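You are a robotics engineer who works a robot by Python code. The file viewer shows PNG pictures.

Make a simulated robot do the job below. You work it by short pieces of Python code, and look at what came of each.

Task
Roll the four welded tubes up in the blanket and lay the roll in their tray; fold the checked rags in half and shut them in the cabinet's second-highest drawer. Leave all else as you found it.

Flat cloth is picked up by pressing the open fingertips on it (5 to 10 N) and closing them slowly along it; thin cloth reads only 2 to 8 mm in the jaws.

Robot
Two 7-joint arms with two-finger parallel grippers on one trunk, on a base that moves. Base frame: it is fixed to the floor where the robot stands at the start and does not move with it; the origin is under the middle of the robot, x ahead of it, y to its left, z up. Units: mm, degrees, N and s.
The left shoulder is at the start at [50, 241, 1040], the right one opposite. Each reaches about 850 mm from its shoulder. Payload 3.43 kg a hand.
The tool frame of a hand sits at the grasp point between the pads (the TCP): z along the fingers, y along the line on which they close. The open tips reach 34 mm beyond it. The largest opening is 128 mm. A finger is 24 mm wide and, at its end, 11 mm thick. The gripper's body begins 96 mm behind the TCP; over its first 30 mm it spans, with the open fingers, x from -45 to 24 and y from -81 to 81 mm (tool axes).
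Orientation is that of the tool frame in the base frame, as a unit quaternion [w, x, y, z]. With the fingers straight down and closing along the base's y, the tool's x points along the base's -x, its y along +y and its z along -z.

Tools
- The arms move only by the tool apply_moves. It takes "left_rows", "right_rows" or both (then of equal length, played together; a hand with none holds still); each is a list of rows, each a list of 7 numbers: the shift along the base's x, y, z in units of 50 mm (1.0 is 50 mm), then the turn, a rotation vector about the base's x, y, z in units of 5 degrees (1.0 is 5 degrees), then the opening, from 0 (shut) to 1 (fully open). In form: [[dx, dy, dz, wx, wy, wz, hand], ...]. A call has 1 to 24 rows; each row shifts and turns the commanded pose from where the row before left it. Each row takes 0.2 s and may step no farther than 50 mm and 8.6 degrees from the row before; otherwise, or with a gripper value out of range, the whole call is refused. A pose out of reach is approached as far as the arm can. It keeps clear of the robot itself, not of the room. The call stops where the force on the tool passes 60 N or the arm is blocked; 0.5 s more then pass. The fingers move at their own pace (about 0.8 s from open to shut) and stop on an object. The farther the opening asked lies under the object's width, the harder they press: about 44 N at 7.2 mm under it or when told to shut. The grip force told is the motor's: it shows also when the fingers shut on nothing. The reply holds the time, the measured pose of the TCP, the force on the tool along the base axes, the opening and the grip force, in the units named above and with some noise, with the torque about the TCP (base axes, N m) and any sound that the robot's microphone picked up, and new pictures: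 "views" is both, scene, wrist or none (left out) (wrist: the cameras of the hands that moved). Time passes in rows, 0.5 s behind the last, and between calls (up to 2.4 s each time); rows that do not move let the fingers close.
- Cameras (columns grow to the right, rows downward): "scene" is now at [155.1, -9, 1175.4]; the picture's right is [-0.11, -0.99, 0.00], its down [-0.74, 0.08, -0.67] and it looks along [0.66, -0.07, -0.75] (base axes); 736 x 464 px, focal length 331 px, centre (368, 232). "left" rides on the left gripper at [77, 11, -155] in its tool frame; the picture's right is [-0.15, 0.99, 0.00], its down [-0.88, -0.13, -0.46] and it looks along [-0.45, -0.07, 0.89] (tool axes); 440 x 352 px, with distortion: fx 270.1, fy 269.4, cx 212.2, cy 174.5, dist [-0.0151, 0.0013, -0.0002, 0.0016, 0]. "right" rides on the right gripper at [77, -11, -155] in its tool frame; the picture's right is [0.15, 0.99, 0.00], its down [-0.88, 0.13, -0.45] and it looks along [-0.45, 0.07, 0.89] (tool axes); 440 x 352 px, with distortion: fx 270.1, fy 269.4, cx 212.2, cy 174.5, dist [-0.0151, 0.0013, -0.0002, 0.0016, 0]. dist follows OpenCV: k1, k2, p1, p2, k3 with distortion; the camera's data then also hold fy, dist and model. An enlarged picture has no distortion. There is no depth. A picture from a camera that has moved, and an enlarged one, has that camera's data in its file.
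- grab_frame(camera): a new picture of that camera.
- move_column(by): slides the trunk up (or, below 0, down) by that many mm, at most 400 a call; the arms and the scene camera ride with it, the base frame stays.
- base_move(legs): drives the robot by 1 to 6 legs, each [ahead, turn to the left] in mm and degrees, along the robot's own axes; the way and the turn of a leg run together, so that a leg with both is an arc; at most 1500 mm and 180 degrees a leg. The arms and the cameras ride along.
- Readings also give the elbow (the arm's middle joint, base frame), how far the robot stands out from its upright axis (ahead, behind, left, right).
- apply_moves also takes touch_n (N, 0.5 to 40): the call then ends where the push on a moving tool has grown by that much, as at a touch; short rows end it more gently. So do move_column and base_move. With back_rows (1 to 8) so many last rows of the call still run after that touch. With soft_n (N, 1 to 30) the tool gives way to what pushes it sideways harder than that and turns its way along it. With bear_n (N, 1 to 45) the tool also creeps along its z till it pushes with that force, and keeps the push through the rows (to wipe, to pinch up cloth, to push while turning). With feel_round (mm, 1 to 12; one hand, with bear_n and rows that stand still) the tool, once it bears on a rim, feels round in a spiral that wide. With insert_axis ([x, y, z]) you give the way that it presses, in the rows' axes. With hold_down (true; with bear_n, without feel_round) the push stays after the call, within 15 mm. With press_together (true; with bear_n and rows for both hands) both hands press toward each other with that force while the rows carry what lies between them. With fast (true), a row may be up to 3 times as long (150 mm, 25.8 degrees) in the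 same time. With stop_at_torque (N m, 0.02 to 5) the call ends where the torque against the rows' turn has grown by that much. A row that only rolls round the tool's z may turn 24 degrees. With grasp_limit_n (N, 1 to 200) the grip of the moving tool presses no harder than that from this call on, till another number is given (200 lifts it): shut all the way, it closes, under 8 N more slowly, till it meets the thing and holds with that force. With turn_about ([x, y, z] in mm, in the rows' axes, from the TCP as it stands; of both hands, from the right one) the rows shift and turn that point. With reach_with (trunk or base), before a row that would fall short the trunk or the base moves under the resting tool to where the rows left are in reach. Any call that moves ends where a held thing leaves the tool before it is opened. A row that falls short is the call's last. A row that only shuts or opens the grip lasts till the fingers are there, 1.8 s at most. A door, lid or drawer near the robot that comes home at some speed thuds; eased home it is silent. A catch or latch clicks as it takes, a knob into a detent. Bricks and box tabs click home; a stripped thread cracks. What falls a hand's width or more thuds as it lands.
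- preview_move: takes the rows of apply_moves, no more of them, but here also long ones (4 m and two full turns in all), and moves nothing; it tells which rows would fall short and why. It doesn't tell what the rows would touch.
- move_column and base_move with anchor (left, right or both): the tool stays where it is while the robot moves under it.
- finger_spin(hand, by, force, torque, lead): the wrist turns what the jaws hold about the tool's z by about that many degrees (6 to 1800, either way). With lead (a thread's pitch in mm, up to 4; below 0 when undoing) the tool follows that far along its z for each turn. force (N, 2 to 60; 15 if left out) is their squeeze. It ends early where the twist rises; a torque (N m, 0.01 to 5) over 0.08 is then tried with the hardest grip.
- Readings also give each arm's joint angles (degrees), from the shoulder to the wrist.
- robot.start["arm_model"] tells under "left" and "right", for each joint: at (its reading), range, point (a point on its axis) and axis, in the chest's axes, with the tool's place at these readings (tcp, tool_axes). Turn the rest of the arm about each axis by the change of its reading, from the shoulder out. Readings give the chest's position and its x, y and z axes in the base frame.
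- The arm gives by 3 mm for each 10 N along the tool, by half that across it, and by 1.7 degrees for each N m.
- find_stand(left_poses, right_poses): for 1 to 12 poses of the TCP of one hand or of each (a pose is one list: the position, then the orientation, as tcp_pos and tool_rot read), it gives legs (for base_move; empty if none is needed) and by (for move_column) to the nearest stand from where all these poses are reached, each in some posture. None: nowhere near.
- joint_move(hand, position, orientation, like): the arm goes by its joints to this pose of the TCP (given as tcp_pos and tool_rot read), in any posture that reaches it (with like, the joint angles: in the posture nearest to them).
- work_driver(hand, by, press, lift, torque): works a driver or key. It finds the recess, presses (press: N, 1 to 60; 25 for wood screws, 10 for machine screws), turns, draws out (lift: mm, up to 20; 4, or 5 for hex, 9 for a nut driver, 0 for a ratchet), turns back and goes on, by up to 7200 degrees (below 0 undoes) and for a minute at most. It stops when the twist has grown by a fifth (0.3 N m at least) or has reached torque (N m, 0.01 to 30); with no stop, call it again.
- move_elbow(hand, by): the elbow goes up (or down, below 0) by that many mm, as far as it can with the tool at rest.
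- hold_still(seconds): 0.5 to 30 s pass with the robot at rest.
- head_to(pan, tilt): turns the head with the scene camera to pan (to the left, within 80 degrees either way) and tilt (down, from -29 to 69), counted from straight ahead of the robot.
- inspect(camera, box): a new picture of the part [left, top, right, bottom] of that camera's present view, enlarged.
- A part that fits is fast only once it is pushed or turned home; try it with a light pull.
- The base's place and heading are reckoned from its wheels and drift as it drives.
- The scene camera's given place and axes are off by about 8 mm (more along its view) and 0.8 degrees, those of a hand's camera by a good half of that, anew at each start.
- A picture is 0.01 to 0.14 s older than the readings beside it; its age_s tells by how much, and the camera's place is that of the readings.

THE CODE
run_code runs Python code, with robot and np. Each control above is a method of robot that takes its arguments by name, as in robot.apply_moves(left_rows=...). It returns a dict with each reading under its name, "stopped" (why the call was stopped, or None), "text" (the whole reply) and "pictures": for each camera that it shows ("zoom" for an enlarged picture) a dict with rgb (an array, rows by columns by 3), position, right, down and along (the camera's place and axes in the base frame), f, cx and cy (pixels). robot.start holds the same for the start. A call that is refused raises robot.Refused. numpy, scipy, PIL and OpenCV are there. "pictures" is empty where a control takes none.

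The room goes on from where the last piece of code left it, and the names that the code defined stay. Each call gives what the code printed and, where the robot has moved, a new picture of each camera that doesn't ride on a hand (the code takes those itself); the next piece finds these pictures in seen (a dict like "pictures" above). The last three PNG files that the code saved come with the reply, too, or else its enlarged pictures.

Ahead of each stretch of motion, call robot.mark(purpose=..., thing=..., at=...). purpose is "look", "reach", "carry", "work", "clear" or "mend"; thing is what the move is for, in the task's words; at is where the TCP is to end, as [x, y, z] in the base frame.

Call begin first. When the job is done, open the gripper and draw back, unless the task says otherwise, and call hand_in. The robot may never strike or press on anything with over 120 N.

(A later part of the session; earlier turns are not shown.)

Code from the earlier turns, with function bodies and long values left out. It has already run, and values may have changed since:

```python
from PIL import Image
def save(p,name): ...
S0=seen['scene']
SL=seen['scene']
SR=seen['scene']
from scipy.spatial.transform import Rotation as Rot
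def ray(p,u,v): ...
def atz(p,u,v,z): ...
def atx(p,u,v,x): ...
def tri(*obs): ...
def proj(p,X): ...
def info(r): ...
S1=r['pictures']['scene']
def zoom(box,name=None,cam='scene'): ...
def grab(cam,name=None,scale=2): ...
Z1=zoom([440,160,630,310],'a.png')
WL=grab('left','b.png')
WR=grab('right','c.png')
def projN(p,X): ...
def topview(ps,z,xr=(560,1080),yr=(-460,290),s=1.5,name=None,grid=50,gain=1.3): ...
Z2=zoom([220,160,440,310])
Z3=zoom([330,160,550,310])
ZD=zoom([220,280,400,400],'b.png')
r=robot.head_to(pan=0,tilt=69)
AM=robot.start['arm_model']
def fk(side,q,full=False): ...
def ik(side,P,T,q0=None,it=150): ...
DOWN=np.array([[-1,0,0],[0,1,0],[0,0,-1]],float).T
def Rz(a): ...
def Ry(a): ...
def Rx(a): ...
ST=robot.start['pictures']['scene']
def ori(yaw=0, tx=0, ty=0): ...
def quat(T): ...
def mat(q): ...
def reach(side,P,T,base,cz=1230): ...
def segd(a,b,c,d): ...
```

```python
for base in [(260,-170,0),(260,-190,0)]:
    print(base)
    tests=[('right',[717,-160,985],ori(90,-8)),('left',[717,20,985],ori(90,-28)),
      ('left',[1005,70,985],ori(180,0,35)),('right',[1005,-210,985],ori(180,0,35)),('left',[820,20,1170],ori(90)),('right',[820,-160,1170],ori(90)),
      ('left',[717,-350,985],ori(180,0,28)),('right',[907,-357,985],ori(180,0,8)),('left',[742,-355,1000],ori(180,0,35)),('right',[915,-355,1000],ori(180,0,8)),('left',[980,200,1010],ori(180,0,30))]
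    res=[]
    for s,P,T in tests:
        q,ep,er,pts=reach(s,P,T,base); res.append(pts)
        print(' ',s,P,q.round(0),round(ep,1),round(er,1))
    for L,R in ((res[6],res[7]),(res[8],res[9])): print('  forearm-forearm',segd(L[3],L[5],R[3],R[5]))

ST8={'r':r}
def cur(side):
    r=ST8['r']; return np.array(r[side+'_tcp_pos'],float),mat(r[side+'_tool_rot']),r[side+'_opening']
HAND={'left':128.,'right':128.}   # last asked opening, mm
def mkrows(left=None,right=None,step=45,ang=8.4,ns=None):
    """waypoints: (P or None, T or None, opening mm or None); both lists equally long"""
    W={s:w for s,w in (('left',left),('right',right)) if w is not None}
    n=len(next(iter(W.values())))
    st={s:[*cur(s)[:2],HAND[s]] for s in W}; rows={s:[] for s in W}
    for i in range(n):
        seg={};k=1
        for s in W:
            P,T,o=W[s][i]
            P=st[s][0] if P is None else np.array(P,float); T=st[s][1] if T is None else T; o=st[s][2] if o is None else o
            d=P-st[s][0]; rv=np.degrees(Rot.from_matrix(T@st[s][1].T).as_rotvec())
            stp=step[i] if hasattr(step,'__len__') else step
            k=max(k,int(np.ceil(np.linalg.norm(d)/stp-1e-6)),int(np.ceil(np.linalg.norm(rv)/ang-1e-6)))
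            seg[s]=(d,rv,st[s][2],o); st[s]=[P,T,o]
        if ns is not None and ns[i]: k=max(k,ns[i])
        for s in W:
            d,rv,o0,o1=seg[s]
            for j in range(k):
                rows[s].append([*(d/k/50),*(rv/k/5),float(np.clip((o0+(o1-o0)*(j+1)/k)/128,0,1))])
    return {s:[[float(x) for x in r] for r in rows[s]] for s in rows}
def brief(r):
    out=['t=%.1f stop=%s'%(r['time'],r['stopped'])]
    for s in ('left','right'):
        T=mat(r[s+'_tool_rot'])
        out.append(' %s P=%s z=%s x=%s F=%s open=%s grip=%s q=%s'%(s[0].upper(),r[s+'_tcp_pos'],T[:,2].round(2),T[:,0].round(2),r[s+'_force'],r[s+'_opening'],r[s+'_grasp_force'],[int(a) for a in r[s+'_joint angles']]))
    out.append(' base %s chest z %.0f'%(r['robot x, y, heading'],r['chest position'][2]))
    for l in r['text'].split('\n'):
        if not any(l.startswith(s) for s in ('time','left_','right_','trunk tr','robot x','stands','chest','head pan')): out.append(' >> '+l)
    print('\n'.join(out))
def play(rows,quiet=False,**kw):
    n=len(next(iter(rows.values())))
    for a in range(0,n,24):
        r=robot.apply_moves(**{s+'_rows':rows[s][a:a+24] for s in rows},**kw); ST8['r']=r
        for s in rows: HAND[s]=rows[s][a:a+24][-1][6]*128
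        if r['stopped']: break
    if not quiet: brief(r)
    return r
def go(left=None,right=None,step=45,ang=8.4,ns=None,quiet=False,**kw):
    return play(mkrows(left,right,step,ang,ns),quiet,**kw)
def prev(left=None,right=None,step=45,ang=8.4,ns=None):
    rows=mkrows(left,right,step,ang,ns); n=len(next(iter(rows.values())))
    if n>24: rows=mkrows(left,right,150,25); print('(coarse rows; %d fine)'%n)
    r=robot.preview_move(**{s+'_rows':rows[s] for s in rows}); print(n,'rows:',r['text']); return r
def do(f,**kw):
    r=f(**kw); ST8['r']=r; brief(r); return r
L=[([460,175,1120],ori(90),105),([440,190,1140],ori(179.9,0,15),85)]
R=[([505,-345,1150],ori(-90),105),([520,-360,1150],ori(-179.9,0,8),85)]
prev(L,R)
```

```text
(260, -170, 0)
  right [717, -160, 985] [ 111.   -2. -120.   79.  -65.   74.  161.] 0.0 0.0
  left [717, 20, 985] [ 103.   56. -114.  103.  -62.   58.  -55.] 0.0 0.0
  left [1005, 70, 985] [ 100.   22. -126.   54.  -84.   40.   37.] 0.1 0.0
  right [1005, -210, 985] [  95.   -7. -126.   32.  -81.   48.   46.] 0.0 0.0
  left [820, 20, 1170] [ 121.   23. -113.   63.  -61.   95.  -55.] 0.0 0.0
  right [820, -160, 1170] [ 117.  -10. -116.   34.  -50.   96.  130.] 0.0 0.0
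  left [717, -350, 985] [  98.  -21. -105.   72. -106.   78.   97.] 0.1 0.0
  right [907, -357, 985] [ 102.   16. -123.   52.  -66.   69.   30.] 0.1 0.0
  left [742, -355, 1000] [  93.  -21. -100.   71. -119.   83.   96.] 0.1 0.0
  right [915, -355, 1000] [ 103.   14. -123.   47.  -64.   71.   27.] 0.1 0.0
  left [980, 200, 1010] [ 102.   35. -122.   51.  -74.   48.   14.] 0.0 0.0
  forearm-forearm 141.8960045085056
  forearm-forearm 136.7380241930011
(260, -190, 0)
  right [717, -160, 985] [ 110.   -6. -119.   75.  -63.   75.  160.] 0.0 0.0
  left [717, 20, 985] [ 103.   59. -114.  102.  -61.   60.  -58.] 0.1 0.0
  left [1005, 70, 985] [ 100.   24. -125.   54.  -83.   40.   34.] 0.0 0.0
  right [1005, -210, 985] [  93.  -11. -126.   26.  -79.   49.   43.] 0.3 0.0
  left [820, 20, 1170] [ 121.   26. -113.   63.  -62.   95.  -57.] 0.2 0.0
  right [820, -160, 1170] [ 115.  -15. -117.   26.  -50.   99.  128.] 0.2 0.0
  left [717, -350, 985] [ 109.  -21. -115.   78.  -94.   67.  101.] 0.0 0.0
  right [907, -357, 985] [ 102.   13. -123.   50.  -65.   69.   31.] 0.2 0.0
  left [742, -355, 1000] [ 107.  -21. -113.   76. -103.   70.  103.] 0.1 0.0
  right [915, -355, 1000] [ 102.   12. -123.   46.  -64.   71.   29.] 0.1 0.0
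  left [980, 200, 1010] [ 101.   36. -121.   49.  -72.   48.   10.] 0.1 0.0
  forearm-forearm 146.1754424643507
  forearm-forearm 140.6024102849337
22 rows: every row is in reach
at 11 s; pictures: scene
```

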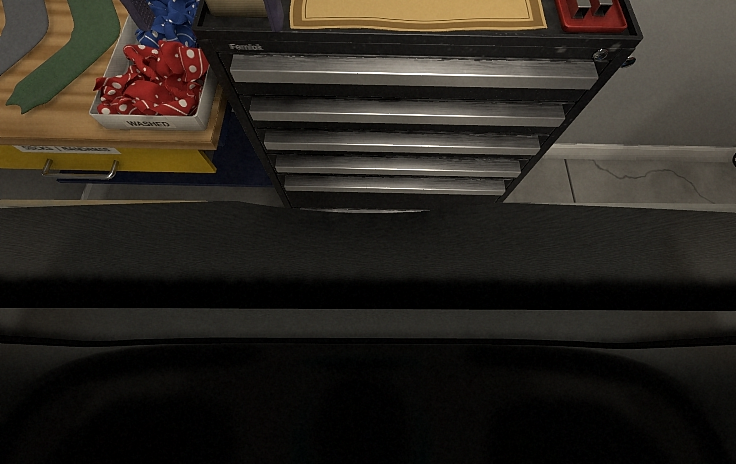

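```python
robot.mark(purpose="reach",thing="welded tubes",at=[440,190,1140])
r=go(L,R)
WL2=grab('left','a.png'); WR2=grab('right','b.png')
r=do(robot.head_to,pan=0,tilt=38); S2=r['pictures']['scene']
```

```text
t=16.1 stop=None
 L P=[440.4, 190.7, 1139.7] z=[ 0.26 -0.   -0.97] x=[ 0.97 -0.    0.26] F=[1.8, -0.8, 0.0] open=85.0 grip=0.1 q=[141, 41, -125, 115, -68, 71, 61]
 R P=[520.5, -360.4, 1149.6] z=[ 0.14 -0.   -0.99] x=[ 0.99 -0.    0.14] F=[-0.7, 1.7, 0.6] open=84.0 grip=0.0 q=[131, 51, -123, 84, -69, 86, 26]
 base [0.8, 0.7, 0.3] chest z 1231
 >> left joints allow a turn about the tool's z of: [230.0, -120.0]
 >> right joints allow a turn about the tool's z of: [150.0, -200.0]
t=17.5 stop=None
 L P=[440.5, 190.8, 1139.7] z=[ 0.26 -0.   -0.97] x=[ 0.97 -0.01  0.26] F=[1.9, -0.7, 0.2] open=85.0 grip=0.1 q=[141, 41, -125, 115, -68, 71, 61]
 R P=[520.6, -360.2, 1149.6] z=[ 0.14 -0.   -0.99] x=[0.99 0.   0.14] F=[-0.8, 1.6, 0.8] open=84.0 grip=0.1 q=[131, 51, -123, 84, -69, 86, 26]
 base [0.8, 0.7, 0.3] chest z 1231
at 17 s; pictures: scene, a.png, b.png
```

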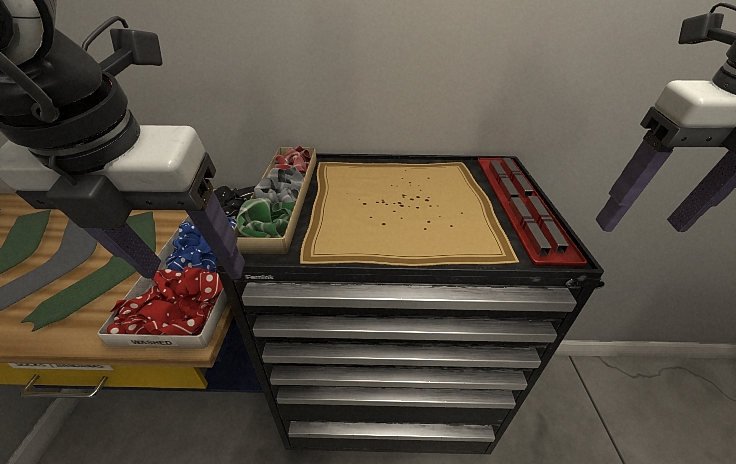

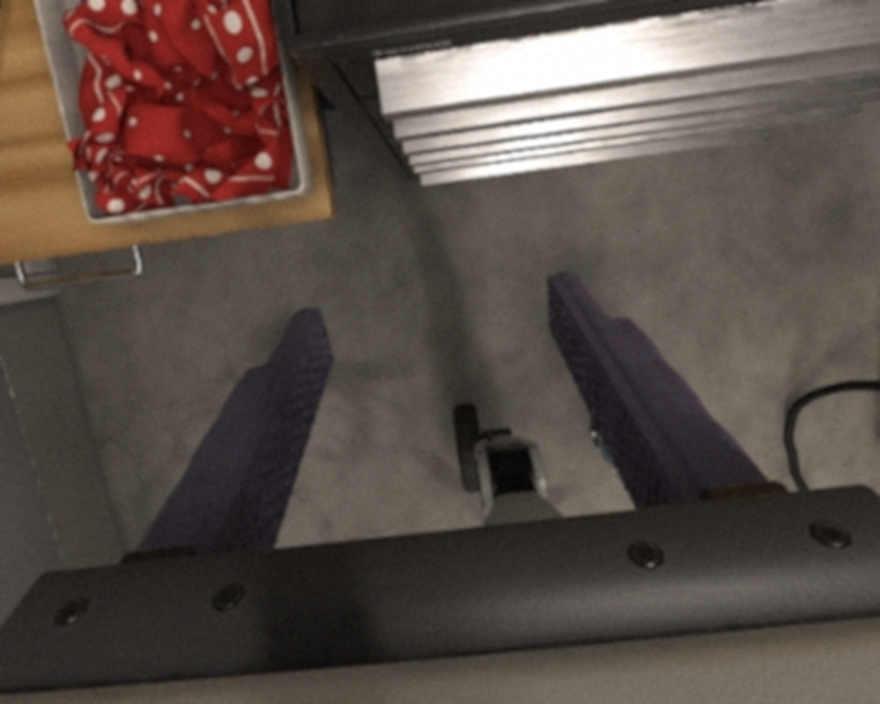

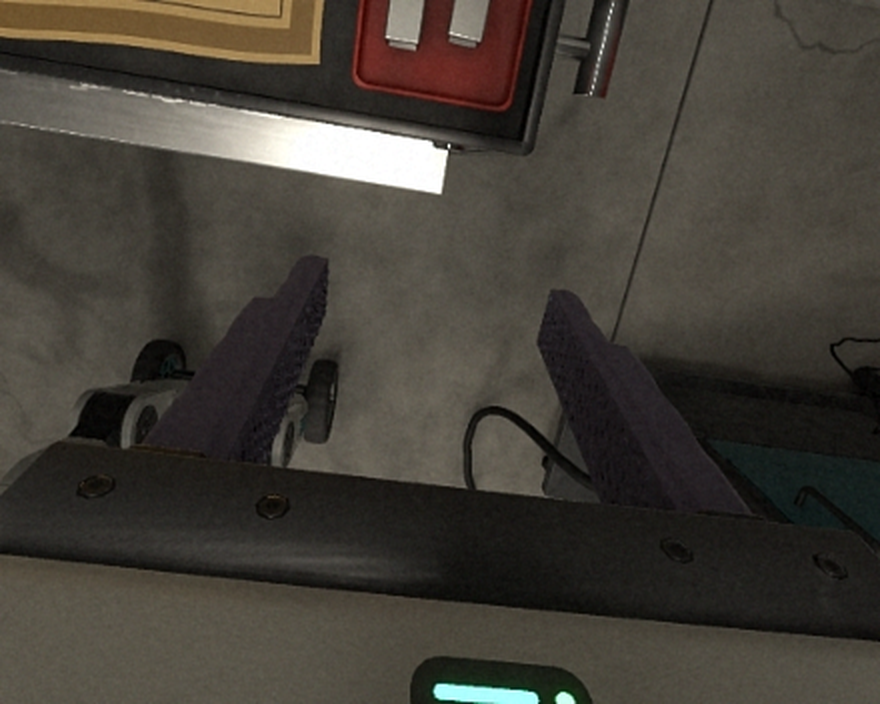

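```python
print('L wheel front',tri((WL2,466/2,404/2),(WR2,165/2,340/2)), atz(WL2,466/2,404/2,100))
print('R wheel front',atz(WR2,325/2,360/2,100),atz(WR2,316/2,442/2,100))
print('L knee',tri((WL2,507/2,440/2),(WR2,105/2,388/2)))
print('lead',tri((WL2,786/2,440/2),(WR2,466/2,450/2)),atz(WR2,466/2,450/2,0),atz(WR2,490/2,410/2,0))
print('cart corner',atz(WR2,545/2,490/2,90),atz(WR2,600/2,365/2,90))
print('lowest handle',tri((WL2,421/2,185/2),(S2,288,433)),'top handle',tri((WL2,382/2,115/2),(S2,241,295)),tri((WR2,443/2,194/2),(S2,578,301)))
print(ST8['r']['stands out'])
a=zoom([130,220,280,315],'a.png'); b=zoom([580,170,730,265],'b.png'); ZB=zoom([220,130,360,260],'c.png')
ZFL,ZFR=a,b
```

```text
L wheel front (array([ 77.392, 184.697,  70.581]), [9.4, 9.4]) [ 77.25  183.253 100.   ]
R wheel front [  99.642 -204.592  100.   ] [-124.663 -200.29   100.   ]
L knee (array([129.463, 123.522, 454.9  ]), [6.7, 6.7])
lead (array([-154.774, -599.87 ,    2.624]), [2.8, 2.8]) [-153.058 -599.682    0.   ] [ -23.72  -643.226    0.   ]
cart corner [-195.239 -811.761   90.   ] [ 172.959 -868.224   90.   ]
lowest handle (array([552.112, 214.845, 370.805]), [9.4, 9.4]) top handle (array([550.234, 213.094, 945.211]), [6.0, 6.0]) (array([ 556.467, -374.816,  918.823]), [2.1, 2.1])
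[600.0, 280.0, 500.0, 540.0]
at 17 s; pictures: a.png, b.png, c.png
```

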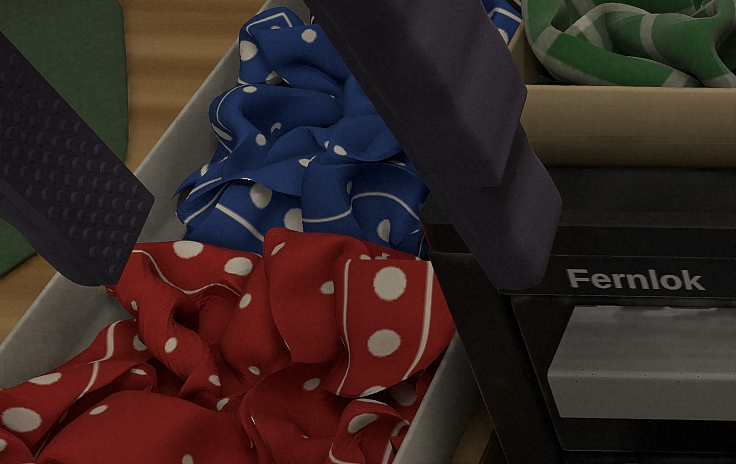

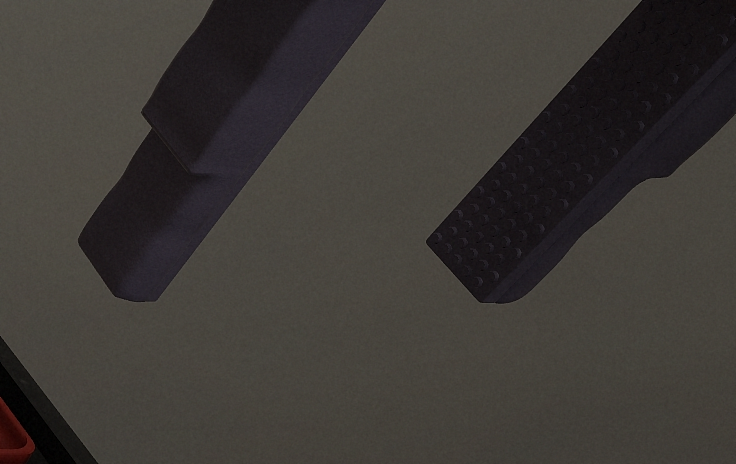

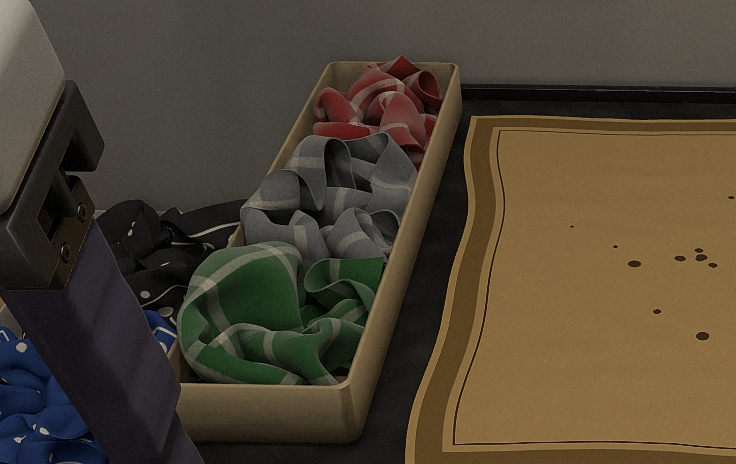

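```python
def tips(side,r=None):
    r=r or ST8['r']; P=np.array(r[side+'_tcp_pos']);T=mat(r[side+'_tool_rot']);o=r[side+'_opening']
    return {(sx,sy):P+T@np.array([12*sx,sy*o/2,34]) for sx in(1,-1) for sy in (1,-1)}
R2=ST8['r']
for side,p,w in (('left',ZFL,WL2),('right',ZFR,WR2)):
    for k,X in tips(side).items(): print(side,k,X.round(1),proj(p,X).round(0),(2*np.array(projN(w,X))).round(0))
for base in [(320,-150,0),(320,-180,0)]:
    print(base)
    tests=[('right',[717,-160,985],ori(90,0)),('left',[717,20,985],ori(90,-28)),
      ('left',[1005,70,985],ori(180,0,15)),('right',[1005,-210,985],ori(180,0,15)),('left',[560,70,1050],ori(180,0,0)),('right',[560,-210,1050],ori(180,0,0)),
      ('left',[717,-350,985],ori(180,0,25)),('right',[907,-357,985],ori(180,0,0)),('left',[742,-355,1000],ori(180,0,25)),('right',[915,-355,1000],ori(180,0,0)),('left',[980,200,1010],ori(180,0,10))]
    res=[]
    for s,P,T in tests:
        q,ep,er,pts=reach(s,P,T,base); res.append(pts)
        print(' ',s,P,q.round(0),round(ep,1),round(er,1))
    for L,R in ((res[6],res[7]),(res[8],res[9])): print('  forearm-forearm',segd(L[3],L[5],R[3],R[5]))
def crop(p,box,s,name):
    im=Image.fromarray(np.asarray(p['rgb']).astype(np.uint8)).crop(box); im=im.resize((im.width*s,im.height*s),Image.BICUBIC)
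    im=Image.fromarray(np.clip(np.asarray(im)*1.5,0,255).astype(np.uint8)); im.save(name)
crop(WL2,(130,120,310,200),6,'a.png'); crop(WR2,(130,110,310,190),6,'b.png')
```

```text
left (1, 1) [ 460.6  148.1 1110. ] [564. 187.] [534. 261.]
left (1, -1) [ 461.1  233.1 1109.9] [222. 186.] [306. 293.]
left (-1, 1) [ 437.4  148.3 1103.8] [541. 272.] [537. 321.]
left (-1, -1) [ 437.9  233.3 1103.7] [186. 271.] [321. 349.]
right (1, 1) [ 537.2 -402.3 1117.7] [391. 225.] [541. 294.]
right (1, -1) [ 537.2 -318.3 1117.5] [ 93. 226.] [314. 263.]
right (-1, 1) [ 513.4 -402.3 1114.4] [445. 286.] [526. 351.]
right (-1, -1) [ 513.4 -318.3 1114.2] [135. 287.] [311. 322.]
(320, -150, 0)
  right [717, -160, 985] [ 116.    9. -120.  102.  -67.   62.  170.] 0.0 0.0
  left [717, 20, 985] [ 106.   61. -117.  117.  -69.   54.  -45.] 0.1 0.0
  left [1005, 70, 985] [ 101.   18. -123.   47.  -68.   62.   26.] 0.1 0.0
  right [1005, -210, 985] [  96.   -6. -122.   27.  -66.   68.   31.] 0.0 0.0
  left [560, 70, 1050] [ 155.   46. -145.  142.  -59.   63.   66.] 23.9 3.4
  right [560, -210, 1050] [ 139.   16. -116.  135.  -58.   55.   98.] 0.0 0.0
  left [717, -350, 985] [  79.  -21.  -87.   77. -125.   98.   98.] 19.7 2.5
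  right [907, -357, 985] [ 106.   23. -124.   64.  -64.   73.   33.] 0.0 0.0
  left [742, -355, 1000] [  91.  -21.  -94.   72. -112.   89.   98.] 23.2 3.6
  right [915, -355, 1000] [ 107.   22. -124.   61.  -62.   75.   31.] 0.0 0.0
  left [980, 200, 1010] [ 103.   30. -122.   45.  -65.   71.   10.] 0.1 0.0
  forearm-forearm 173.52505557668786
  forearm-forearm 153.23671506408402
(320, -180, 0)
  right [717, -160, 985] [ 116.    3. -120.   97.  -64.   61.  170.] 0.1 0.0
  left [717, 20, 985] [ 106.   66. -117.  116.  -67.   57.  -50.] 0.0 0.0
  left [1005, 70, 985] [ 101.   21. -123.   48.  -68.   62.   23.] 0.1 0.0
  right [1005, -210, 985] [  90.  -17. -122.    8.  -64.   73.   25.] 0.3 0.0
  left [560, 70, 1050] [ 155.   60. -145.  142.  -64.   74.   63.] 24.6 3.5
  right [560, -210, 1050] [ 139.   10. -114.  131.  -55.   53.   98.] 0.0 0.0
  left [717, -350, 985] [ 105.  -21. -108.   84.  -98.   75.  107.] 0.0 0.0
  right [907, -357, 985] [ 106.   19. -124.   63.  -63.   73.   35.] 0.1 0.0
  left [742, -355, 1000] [ 106.  -21. -107.   79.  -96.   75.  102.] 0.0 0.0
  right [915, -355, 1000] [ 106.   18. -124.   60.  -61.   75.   33.] 0.1 0.0
  left [980, 200, 1010] [ 102.   31. -122.   41.  -65.   72.    5.] 0.1 0.0
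  forearm-forearm 179.0864844264398
  forearm-forearm 155.1078141619467
at 17 s; pictures: a.png, b.png
```

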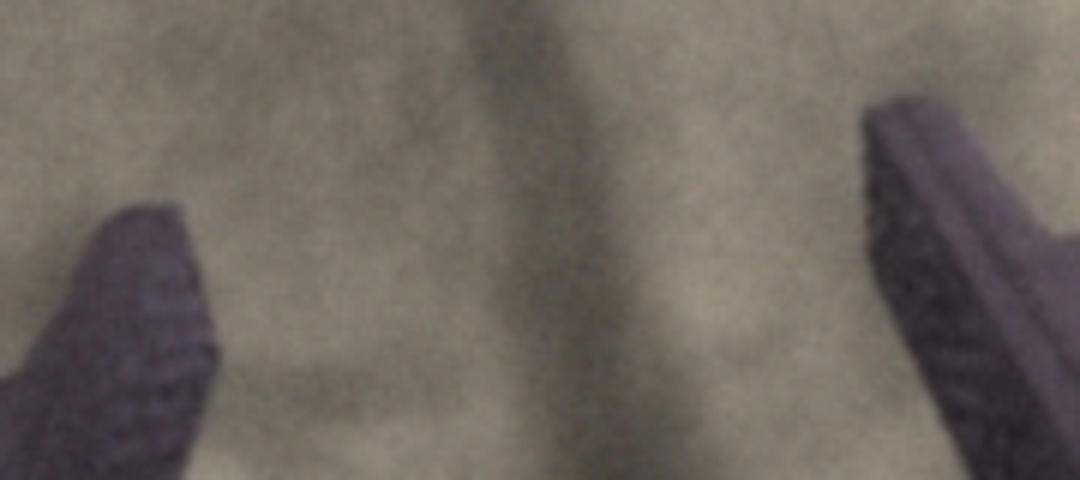

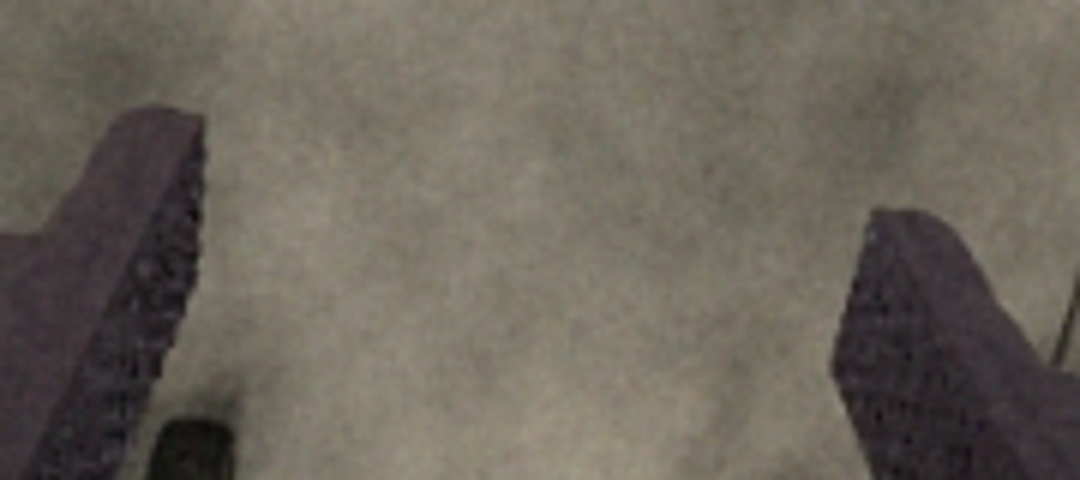

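```python
from scipy.optimize import least_squares
def camname(p): return p['_cam']
for p in (ST,S0,S1,Z1,Z2,Z3,ZD,S2,ZB,ZFL,ZFR,SR,SL): p['_cam']='scene'
for p in (WL,WL2): p['_cam']='left'
for p in (WR,WR2): p['_cam']='right'
def corr(p,c):
    B=np.array([p['right'],p['down'],p['along']]).T
    B2=B@Rot.from_rotvec(np.radians(c[3:])).as_matrix()
    q=dict(p); q['position']=np.array(p['position'])+B@c[:3]; q['right'],q['down'],q['along']=B2.T
    return q
h=0.5
PTS=[[(Z1,320,381,1.5),(WR,469*h,385*h,.7),(WR2,321*h,64*h,.7),(S0,552,284,1),(ST,522,78,1)],
[(ZD,329,19,1.5),(WL,393*h,444*h,1),(S0,288,282,1),(S2,300,262,1)],
[(ZD,98,152,2),(WL,520*h,328*h,1),(WL2,382*h,115*h,1),(ZFL,548,373,2)],
[(ZD,121,95,2),(WL,527*h,383*h,1),(WL2,374*h,58*h,1),(ZFL,574,306,2)],
[(WR2,443*h,194*h,1),(WR,372*h,276*h,1.5),(S2,578,301,1.5)],
[(Z1,386,335,1.5),(WR,418*h,409*h,.7),(WR2,386*h,38*h,.7)],
[(Z1,472,328,1.5),(WR,344*h,410*h,.7),(WR2,481*h,38*h,.7)],
[(S1,208,383,1),(S0,160,421,1.5),(WL,577*h,205*h,1.5),(WL2,333*h,217*h,1),(S2,213,361,1)],
[(WL2,421*h,185*h,1),(S2,288,433,1),(ST,262,333,1),(WL,467*h,185*h,1)],
[(S0,386,250,.7),(S1,384,245,.7),(S2,384,224,.7),(ZB,702,336,2)],
[(S0,315,204,.7),(S1,319,184,.7),(ZB,470,116,2)],
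]
KN=[('left',R2,(1,-1),WL2,160.2,154.2,.5),('left',R2,(-1,-1),WL2,166.5,179.2,.5),('left',R2,(1,1),WL2,274.0,138.3,.5),('left',R2,(-1,1),WL2,274.7,163.7,.7),
('right',R2,(1,-1),WR2,164,129.3,.5),('right',R2,(-1,-1),WR2,163,155.8,1.5),('right',R2,(1,1),WR2,275.2,144.8,.5),('right',R2,(-1,1),WR2,268.7,171.3,.5),
('left',R2,(1,-1),ZFL,154,200,3),('left',R2,(-1,-1),ZFL,113,285,3),('left',R2,(-1,1),ZFL,497,287,4),
('right',R2,(1,1),ZFR,426,242,3),('right',R2,(-1,1),ZFR,481,302,3),('right',R2,(-1,-1),ZFR,157,300,3)]
CI={'scene':0,'left':1,'right':2}
def fitBA(PTS,KN,extra=None):
    X0=[tri(*[(p,u,v) for p,u,v,s in o])[0] for o in PTS]
    def res(x):
        C=x[:18].reshape(3,6); hw,dz,do_=x[18:21]; X=x[21:].reshape(-1,3); out=[]
        for Xi,o in zip(X,PTS):
            for p,u,v,s in o:
                a,b=projN(corr(p,C[CI[p['_cam']]]),Xi); out+=[(a-u)/s,(b-v)/s]
        for side,r,k,p,u,v,s in KN:
            Xi=np.array(r[side+'_tcp_pos'])+mat(r[side+'_tool_rot'])@np.array([hw*k[0],k[1]*(r[side+'_opening']/2+do_),34+dz])
            a,b=projN(corr(p,C[CI[p['_cam']]]),Xi); out+=[(a-u)/s,(b-v)/s]
        out+=list(C[0]/[6,6,12,.7,.7,.7])+list(C[1]/[4,4,6,.45,.45,.45])+list(C[2]/[4,4,6,.45,.45,.45])+[(hw-11)/1.5,dz/1,do_/.7]
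        if extra: out+=extra(X)
        return np.array(out,float)
    s=least_squares(res,np.r_[np.zeros(18),11,0,0,np.ravel(X0)],loss='soft_l1',f_scale=1.5)
    return s
s=fitBA(PTS,KN)
CC=s.x[:18].reshape(3,6); print(CC,s.x[18:21]); print(s.x[21:].reshape(-1,3).round(1)); print(s.fun.round(1))
```

```text
[[ 2.128 -4.992 17.365 -0.34   0.331 -0.337]
 [-5.02  -4.737 -3.062 -0.123 -0.027  0.274]
 [-4.17   1.882 -5.397 -0.335 -0.122 -0.108]] [11.073 -0.095  0.556]
[[ 620.9 -282.2  959.1]
 [ 611.5  114.3  963.3]
 [ 561.7  211.9  929.3]
 [ 599.1  213.8  924.8]
 [ 554.9 -368.   930.1]
 [ 635.6 -320.3  981.6]
 [ 642.9 -373.5  982.3]
 [ 510.6  278.7  810.1]
 [ 562.4  212.5  355.5]
 [ 729.1  -39.   962.3]
 [1009.7  128.8  959.5]]
[ 0.4  0.3  0.3 -0.3 -0.4 -0.8  0.7 -0.2 -0.1  0.1  0.2 -1.3 -0.4 -0.5
 -1.4  1.2  0.5  0.8  0.2 -0.4  1.2  4.7  1.   0.5 -0.2  0.9  0.2 -0.3
  0.3 -1.4 -0.7  0.3  0.5 -0.3 -0.   0.1 -0.3 -0.  -0.3 -0.1  0.3  0.8
 -0.4  1.1 -0.5  0.  -0.7 -0.3  0.7  0.1  1.2  0.6  0.3  2.8 -1.3 -1.1
 -0.5  1.5  1.1 -1.2 -1.2  0.3 -0.5  0.2  0.3 -1.1 -0.2  0.7 -0.4 -0.3
  1.2  0.  -0.8  0.  -0.5  0.1  0.1 -0.1  1.2 -0.1 -0.5 -0.4 -0.5  0.4
 -0.4 -0.4  0.1  0.2 -0.4 -0.8  0.6  1.4 -0.   0.2 -0.6  0.4  0.4  0.4
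 -0.5 -1.5 -0.4  0.2  1.  -0.4 -0.7 -0.   0.4  0.1 -0.4 -0.4  0.  -0.1
  0.4 -0.8  1.4 -0.5  0.5 -0.5 -1.3 -1.2 -0.5 -0.3 -0.1  0.6 -1.   0.5
 -0.9 -0.7 -0.3 -0.2  0.  -0.1  0.8]
at 17 s; pictures: none, as the robot has not moved
```

```python
def fix(p,cam):
    p['_cam']=cam; q=corr(p,CC[CI[cam]]); q['_raw']=p; return q
def zoom(box,name=None,cam='scene'):
    p=robot.inspect(camera=cam,box=[int(b) for b in box])['pictures']['zoom']
    if name: save(p,name)
    return fix(p,cam)
def grab(cam,name=None,scale=2):
    p=robot.grab_frame(camera=cam)['pictures'][cam]
    if name:
        im=Image.fromarray(np.asarray(p['rgb']).astype(np.uint8)); im.resize((im.width*scale,im.height*scale),Image.LANCZOS).save(name)
    return fix(p,cam)
robot.mark(purpose="reach",thing="welded tubes",at=[752,10,1140])
r=do(robot.base_move,legs=[[0,-36.5],[241,0],[126,36]])
r=do(robot.head_to,pan=-3,tilt=46)
S3=grab('scene'); WL3=grab('left','a.png'); WR3=grab('right','b.png')
```

```text
t=28.5 stop=stopped in leg 3: the robot was blocked (base on something outside, ahead, 0.35 m up); the commanded pose is now the measured one
 L P=[738.1, -79.6, 1139.8] z=[ 0.25 -0.05 -0.97] x=[ 0.95 -0.2   0.26] F=[-0.5, 0.5, -0.5] open=85.0 grip=0.0 q=[141, 41, -125, 115, -68, 71, 61]
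 R P=[703.8, -635.9, 1149.6] z=[ 0.14 -0.03 -0.99] x=[ 0.97 -0.2   0.14] F=[-0.2, -0.1, -0.7] open=84.0 grip=0.0 q=[131, 52, -123, 84, -69, 86, 26]
 base [267.4, -172.7, -11.9] chest z 1231
 >> stops so far: 1
 >> stopped in leg 3: the robot was blocked (base on something outside, ahead, 0.35 m up); the commanded pose is now the measured one
t=29.6 stop=None
 L P=[738.3, -79.8, 1140.0] z=[ 0.25 -0.05 -0.97] x=[ 0.94 -0.2   0.26] F=[-0.7, 0.0, -0.7] open=85.0 grip=0.2 q=[141, 41, -125, 115, -68, 71, 61]
 R P=[704.3, -635.8, 1149.5] z=[ 0.14 -0.03 -0.99] x=[ 0.97 -0.2   0.14] F=[-0.7, 0.7, 1.8] open=84.0 grip=0.0 q=[131, 52, -122, 84, -69, 86, 26]
 base [267.8, -172.7, -11.9] chest z 1231
 >> stops so far: 1
at 30 s; pictures: scene, a.png, b.png
```

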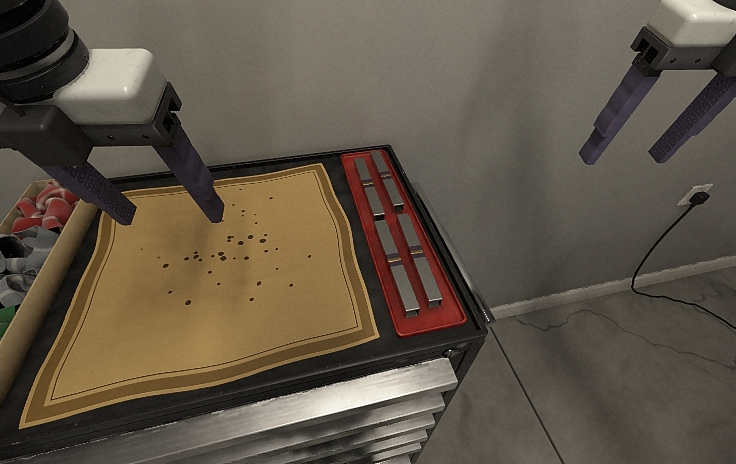

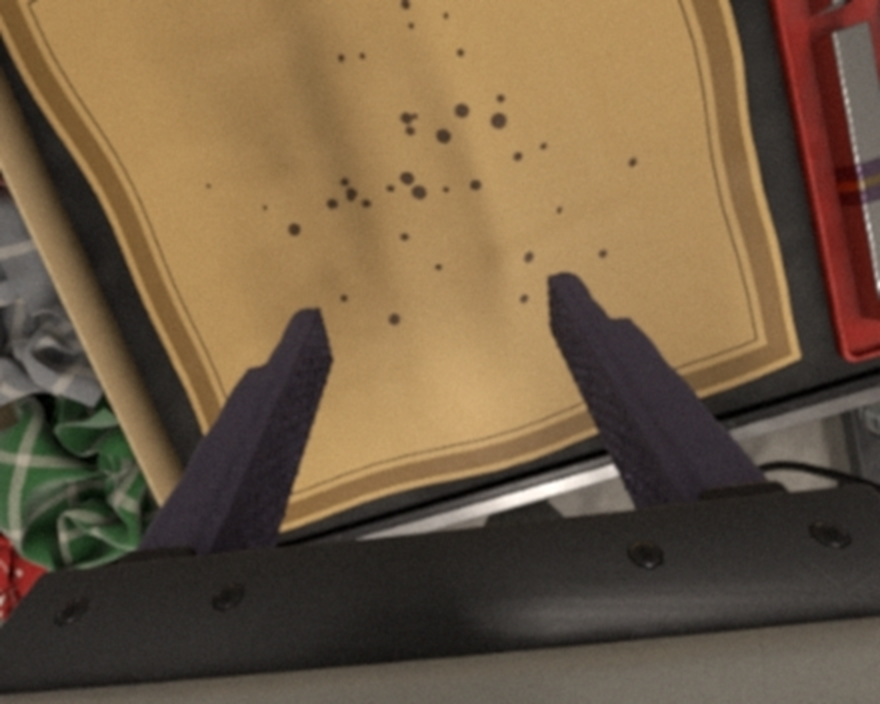

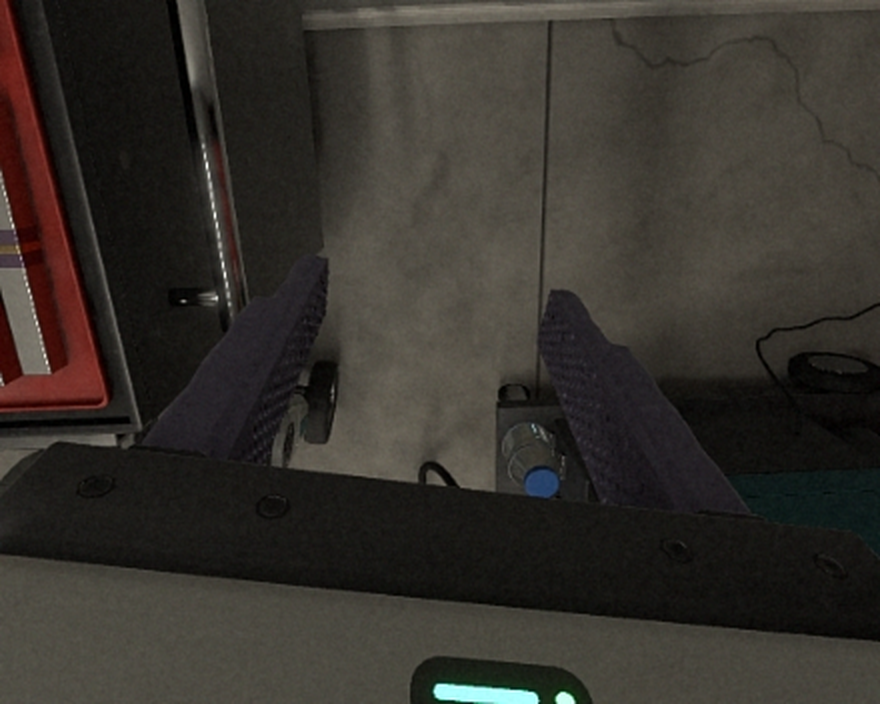

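```python
robot.mark(purpose="reach",thing="welded tubes",at=[710,15,1140])
r=do(robot.base_move,legs=[[-3,11.5]])
S3=grab('scene'); WL3=grab('left','a.png'); WR3=grab('right','b.png')
```

```text
t=31.1 stop=None
 L P=[705.5, 15.5, 1139.6] z=[ 0.26 -0.   -0.97] x=[ 0.97 -0.    0.26] F=[-0.3, -0.1, -0.4] open=85.0 grip=0.1 q=[141, 41, -125, 115, -68, 71, 61]
 R P=[785.6, -536.1, 1149.9] z=[ 0.14  0.   -0.99] x=[0.99 0.   0.14] F=[-1.9, -1.2, 0.6] open=84.0 grip=0.0 q=[131, 52, -122, 84, -69, 86, 26]
 base [266.6, -176.5, 0.1] chest z 1231
 >> stops so far: 1
at 31 s; pictures: scene, a.png, b.png
```

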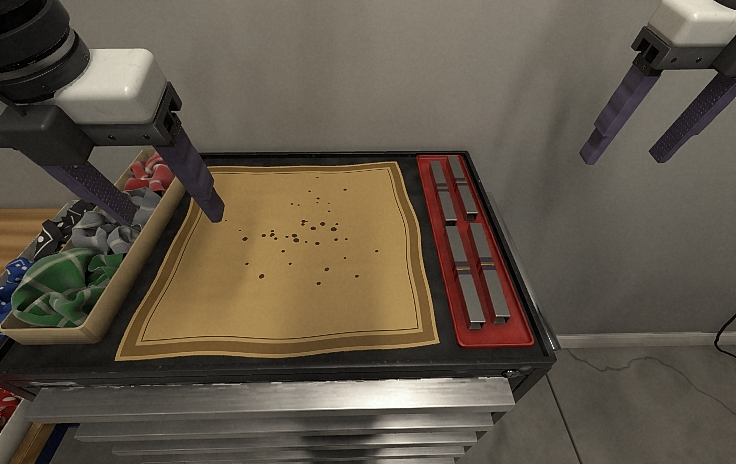

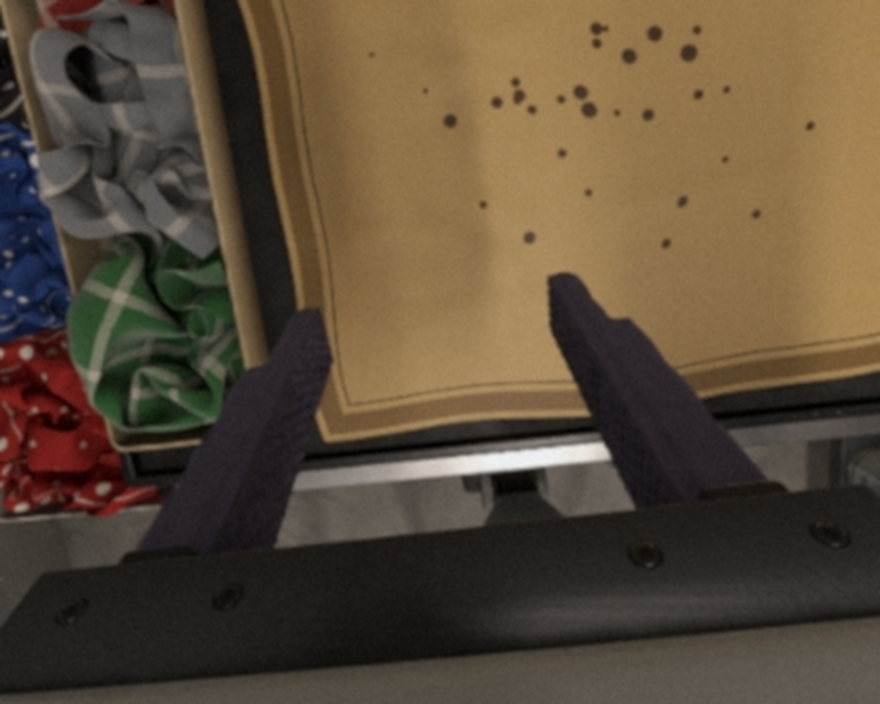

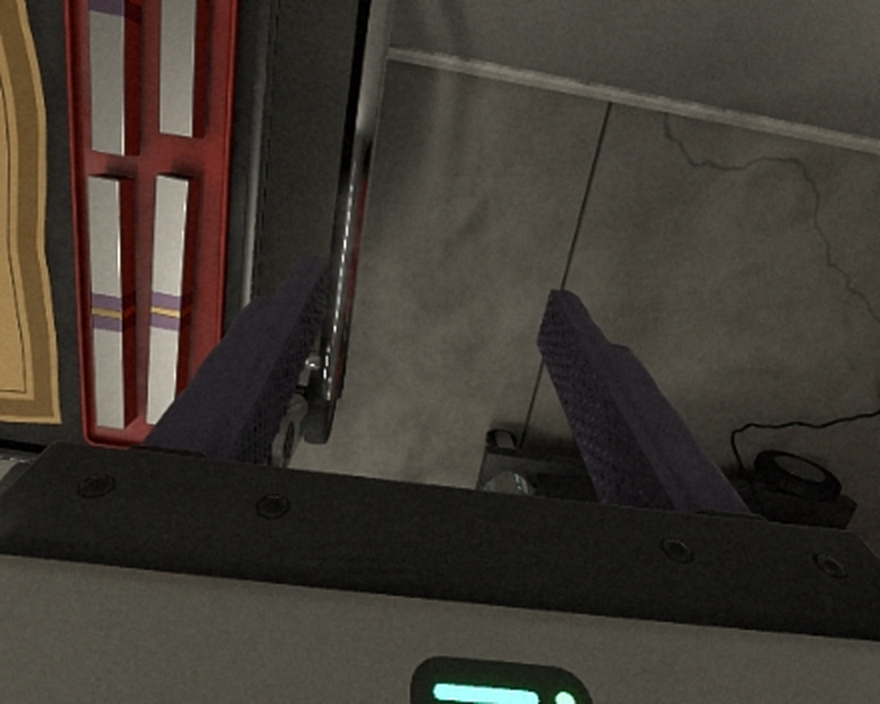

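```python
ZT=zoom([400,145,560,255]); ZT2=zoom([400,245,560,355])
topview([S3,ZT,ZT2],982,xr=(590,1060),yr=(-450,-250),s=2.2,name='a.png',grid=25)
topview([WR3],982,xr=(590,1060),yr=(-450,-250),s=2.2,name='b.png',grid=25)
topview([S3],961,name='c.png')
print(tri((S3,262,276),(WL3,529/2,238/2)),tri((S3,115,359),(WL3,328/2,442/2)),tri((S3,439,344),(WR3,62/2,424/2)))
```

```text
(array([734.229, -45.001, 961.188]), [0.5, 0.5]) (array([616.728, 107.785, 964.49 ]), [0.6, 0.6]) (array([ 619.331, -286.676,  958.737]), [0.9, 0.9])
at 31 s; pictures: a.png, b.png, c.png
```

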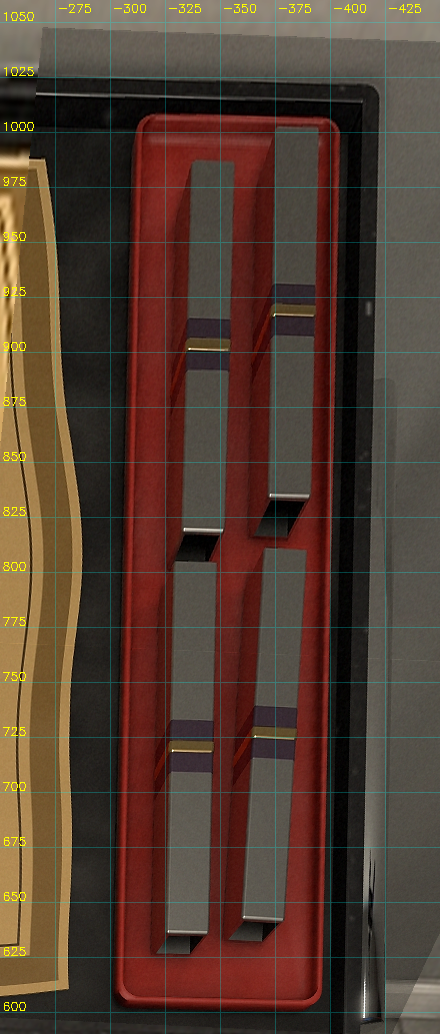

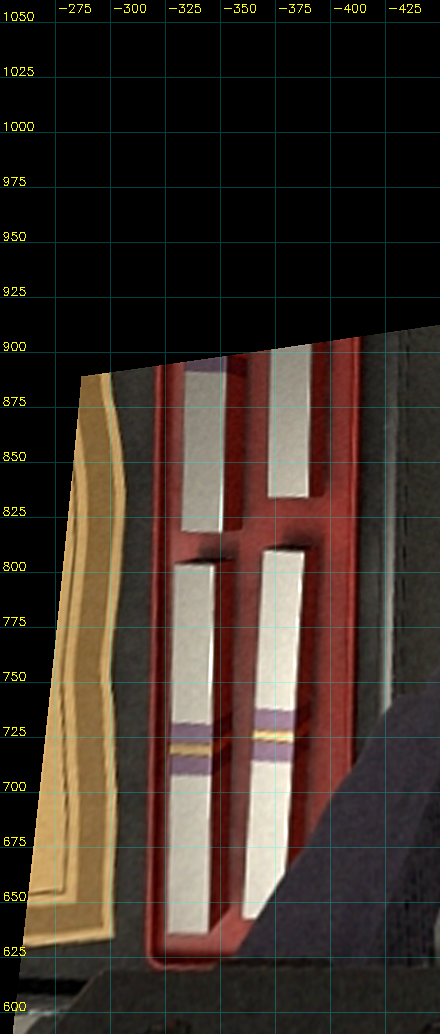

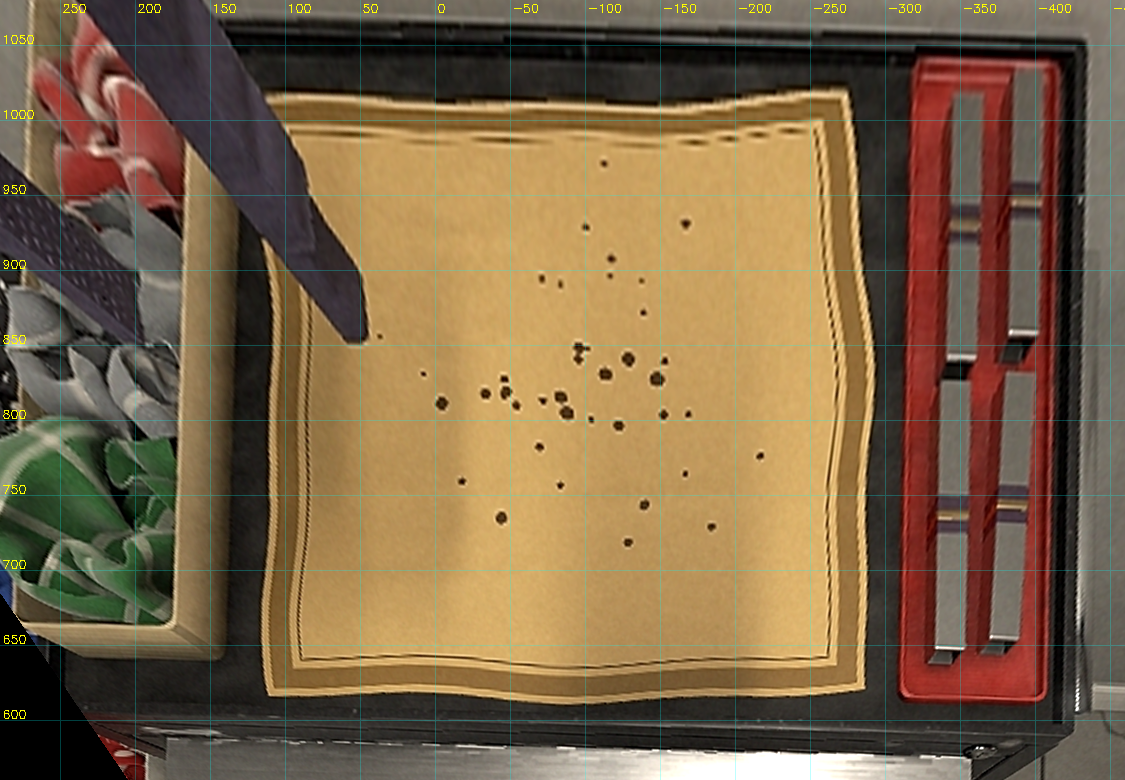

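```python
TL=Rz(-2)@ori(180,0,28); TR=Rz(-1.4)@ori(180,0,3)
L=[([690,-250,1100],Rz(-1)@ori(180,0,25),75),([700,-355.5,1045],TL,72)]
R=[([880,-410,1110],Rz(-1)@ori(180,0,5),75),([907,-364,1045],TR,72)]
p=prev(L,R)
if 'every row is in reach' in p['text']:
    robot.mark(purpose="reach",thing="welded tubes",at=[714,-355.7,1000.7])
    r=go(L,R)
    WL4=grab('left','a.png'); WR4=grab('right','b.png')
```

```text
9 rows: left hand would fall short: row 9 (row 9: the arm would meet the robot's body; short by 14.0 mm and 0.0 degrees; no clear posture reaches the last pose from here; it does with the tool turned by [-10.0, -10.0, -5.0] degrees about the base axes; with reach_with the robot looks for a place from which the rows are in reach)
at 31 s; pictures: scene
```

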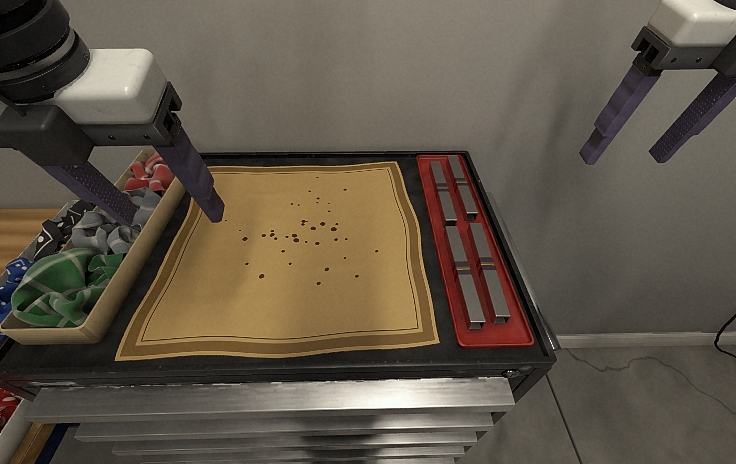

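```python
for ty,tx in [(28,0),(15,0),(38,0),(45,0),(28,-8),(38,-6)]:
    T=Rz(-2)@ori(180,tx,ty)
    L=[([690,-250,1100],Rz(-1)@ori(180,0,25),75),([700,-355.5,1045],T,72),([714,-355.7,1000],T,58)]
    print(ty,tx,'alone',end=' '); prev(L)
    print(ty,tx,'both',end=' '); prev(L,R+[([909,-364,1000],TR,58)])
```

```text
28 0 alone 11 rows: left hand would fall short: row 9 (row 9: the arm would meet the robot's body; short by 14.0 mm and 0.0 degrees; no clear posture reaches the last pose from here; it does with the tool turned by [-10.0, -10.0, -5.0] degrees about the base axes; with reach_with the robot looks for a place from which the rows are in reach)
28 0 both 11 rows: left hand would fall short: row 9 (row 9: the arm would meet the robot's body; short by 14.0 mm and 0.0 degrees; no clear posture reaches the last pose from here; it does with the tool turned by [-10.0, -10.0, -5.0] degrees about the base axes; with reach_with the robot looks for a place from which the rows are in reach)
15 0 alone 11 rows: left hand would fall short: row 9 (row 9: the arm would meet the robot's body; short by 12.0 mm and 1.0 degrees; no clear posture reaches the last pose from here; it does with the tool turned by [-11.0, -10.0, -3.0] degrees about the base axes; with reach_with the robot looks for a place from which the rows are in reach)
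15 0 both 11 rows: left hand would fall short: row 9 (row 9: the arm would meet the robot's body; short by 12.0 mm and 1.0 degrees; no clear posture reaches the last pose from here; it does with the tool turned by [-11.0, -10.0, -3.0] degrees about the base axes; with reach_with the robot looks for a place from which the rows are in reach)
38 0 alone 11 rows: left hand would fall short: row 9 (row 9: the arm would meet the robot's body; short by 19.0 mm and 2.0 degrees; no clear posture reaches the last pose from here; it does with the tool turned by [-12.0, 0.0, -9.0] degrees about the base axes; with reach_with the robot looks for a place from which the rows are in reach)
38 0 both 11 rows: left hand would fall short: row 9 (row 9: the arm would meet the robot's body; short by 19.0 mm and 2.0 degrees; no clear posture reaches the last pose from here; it does with the tool turned by [-12.0, 0.0, -9.0] degrees about the base axes; with reach_with the robot looks for a place from which the rows are in reach)
45 0 alone 11 rows: left hand would fall short: row 9 (row 9: the arm would meet the robot's body; short by 10.0 mm and 2.0 degrees; no clear posture reaches the last pose from here; it does with the tool turned by [-11.0, 0.0, -11.0] degrees about the base axes; with reach_with the robot looks for a place from which the rows are in reach)
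45 0 both 11 rows: left hand would fall short: row 9 (row 9: the arm would meet the robot's body; short by 10.0 mm and 2.0 degrees; no clear posture reaches the last pose from here; it does with the tool turned by [-11.0, 0.0, -11.0] degrees about the base axes; with reach_with the robot looks for a place from which the rows are in reach)
28 -8 alone 11 rows: every row is in reach
28 -8 both 11 rows: every row is in reach
38 -6 alone 11 rows: every row is in reach
38 -6 both 11 rows: every row is in reach
at 31 s; pictures: scene
```

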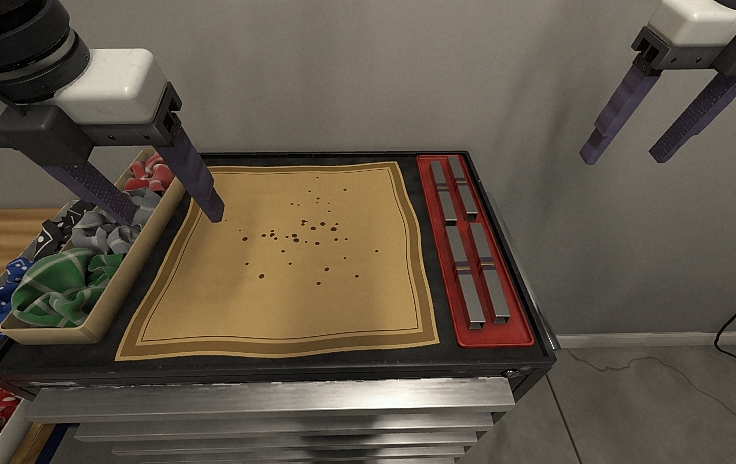

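```python
robot.mark(purpose="reach",thing="welded tubes",at=[714,-355.7,1000.7])
r=do(robot.base_move,legs=[[0,-4.5]])
TL=Rz(-2)@ori(180,0,28); TR=Rz(-1.4)@ori(180,0,8)
L=[([690,-250,1100],Rz(-2)@ori(180,0,25),75),([700,-355.5,1045],TL,72)]
R=[([870,-410,1110],Rz(-2)@ori(180,0,8),75),([901,-364,1045],TR,72)]
p=prev(L+[([714,-355.7,1000],TL,58)],R+[([906,-364,1000],TR,58)])
if 'every row is in reach' in p['text']:
    r=go(L,R)
    WL4=grab('left','a.png'); WR4=grab('right','b.png')
```

```text
t=32.5 stop=None
 L P=[719.2, -19.1, 1139.4] z=[ 0.26 -0.02 -0.97] x=[ 0.96 -0.08  0.26] F=[0.6, -0.1, 1.0] open=85.0 grip=0.1 q=[141, 41, -125, 115, -68, 71, 61]
 R P=[756.5, -575.1, 1149.6] z=[ 0.14 -0.01 -0.99] x=[ 0.99 -0.07  0.14] F=[0.3, 1.0, 0.6] open=84.0 grip=0.1 q=[130, 52, -122, 84, -70, 86, 26]
 base [263.6, -175.2, -4.5] chest z 1231
 >> stops so far: 1
11 rows: every row is in reach
t=36.4 stop=None
 L P=[699.8, -355.9, 1045.0] z=[ 0.47 -0.01 -0.88] x=[ 0.88 -0.03  0.47] F=[-0.1, 1.5, 1.5] open=72.4 grip=0.1 q=[112, -16, -106, 82, -92, 75, 101]
 R P=[900.7, -364.5, 1045.7] z=[ 0.14  0.   -0.99] x=[ 0.99 -0.03  0.14] F=[1.3, 0.1, 0.6] open=71.1 grip=0.0 q=[105, 10, -117, 46, -65, 76, 28]
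 base [263.6, -175.2, -4.5] chest z 1230
 >> left joints allow a turn about the tool's z of: [60.0, -70.0]
 >> right joints allow a turn about the tool's z of: [150.0, -200.0]
 >> stops so far: 1
at 36 s; pictures: scene, a.png, b.png
```

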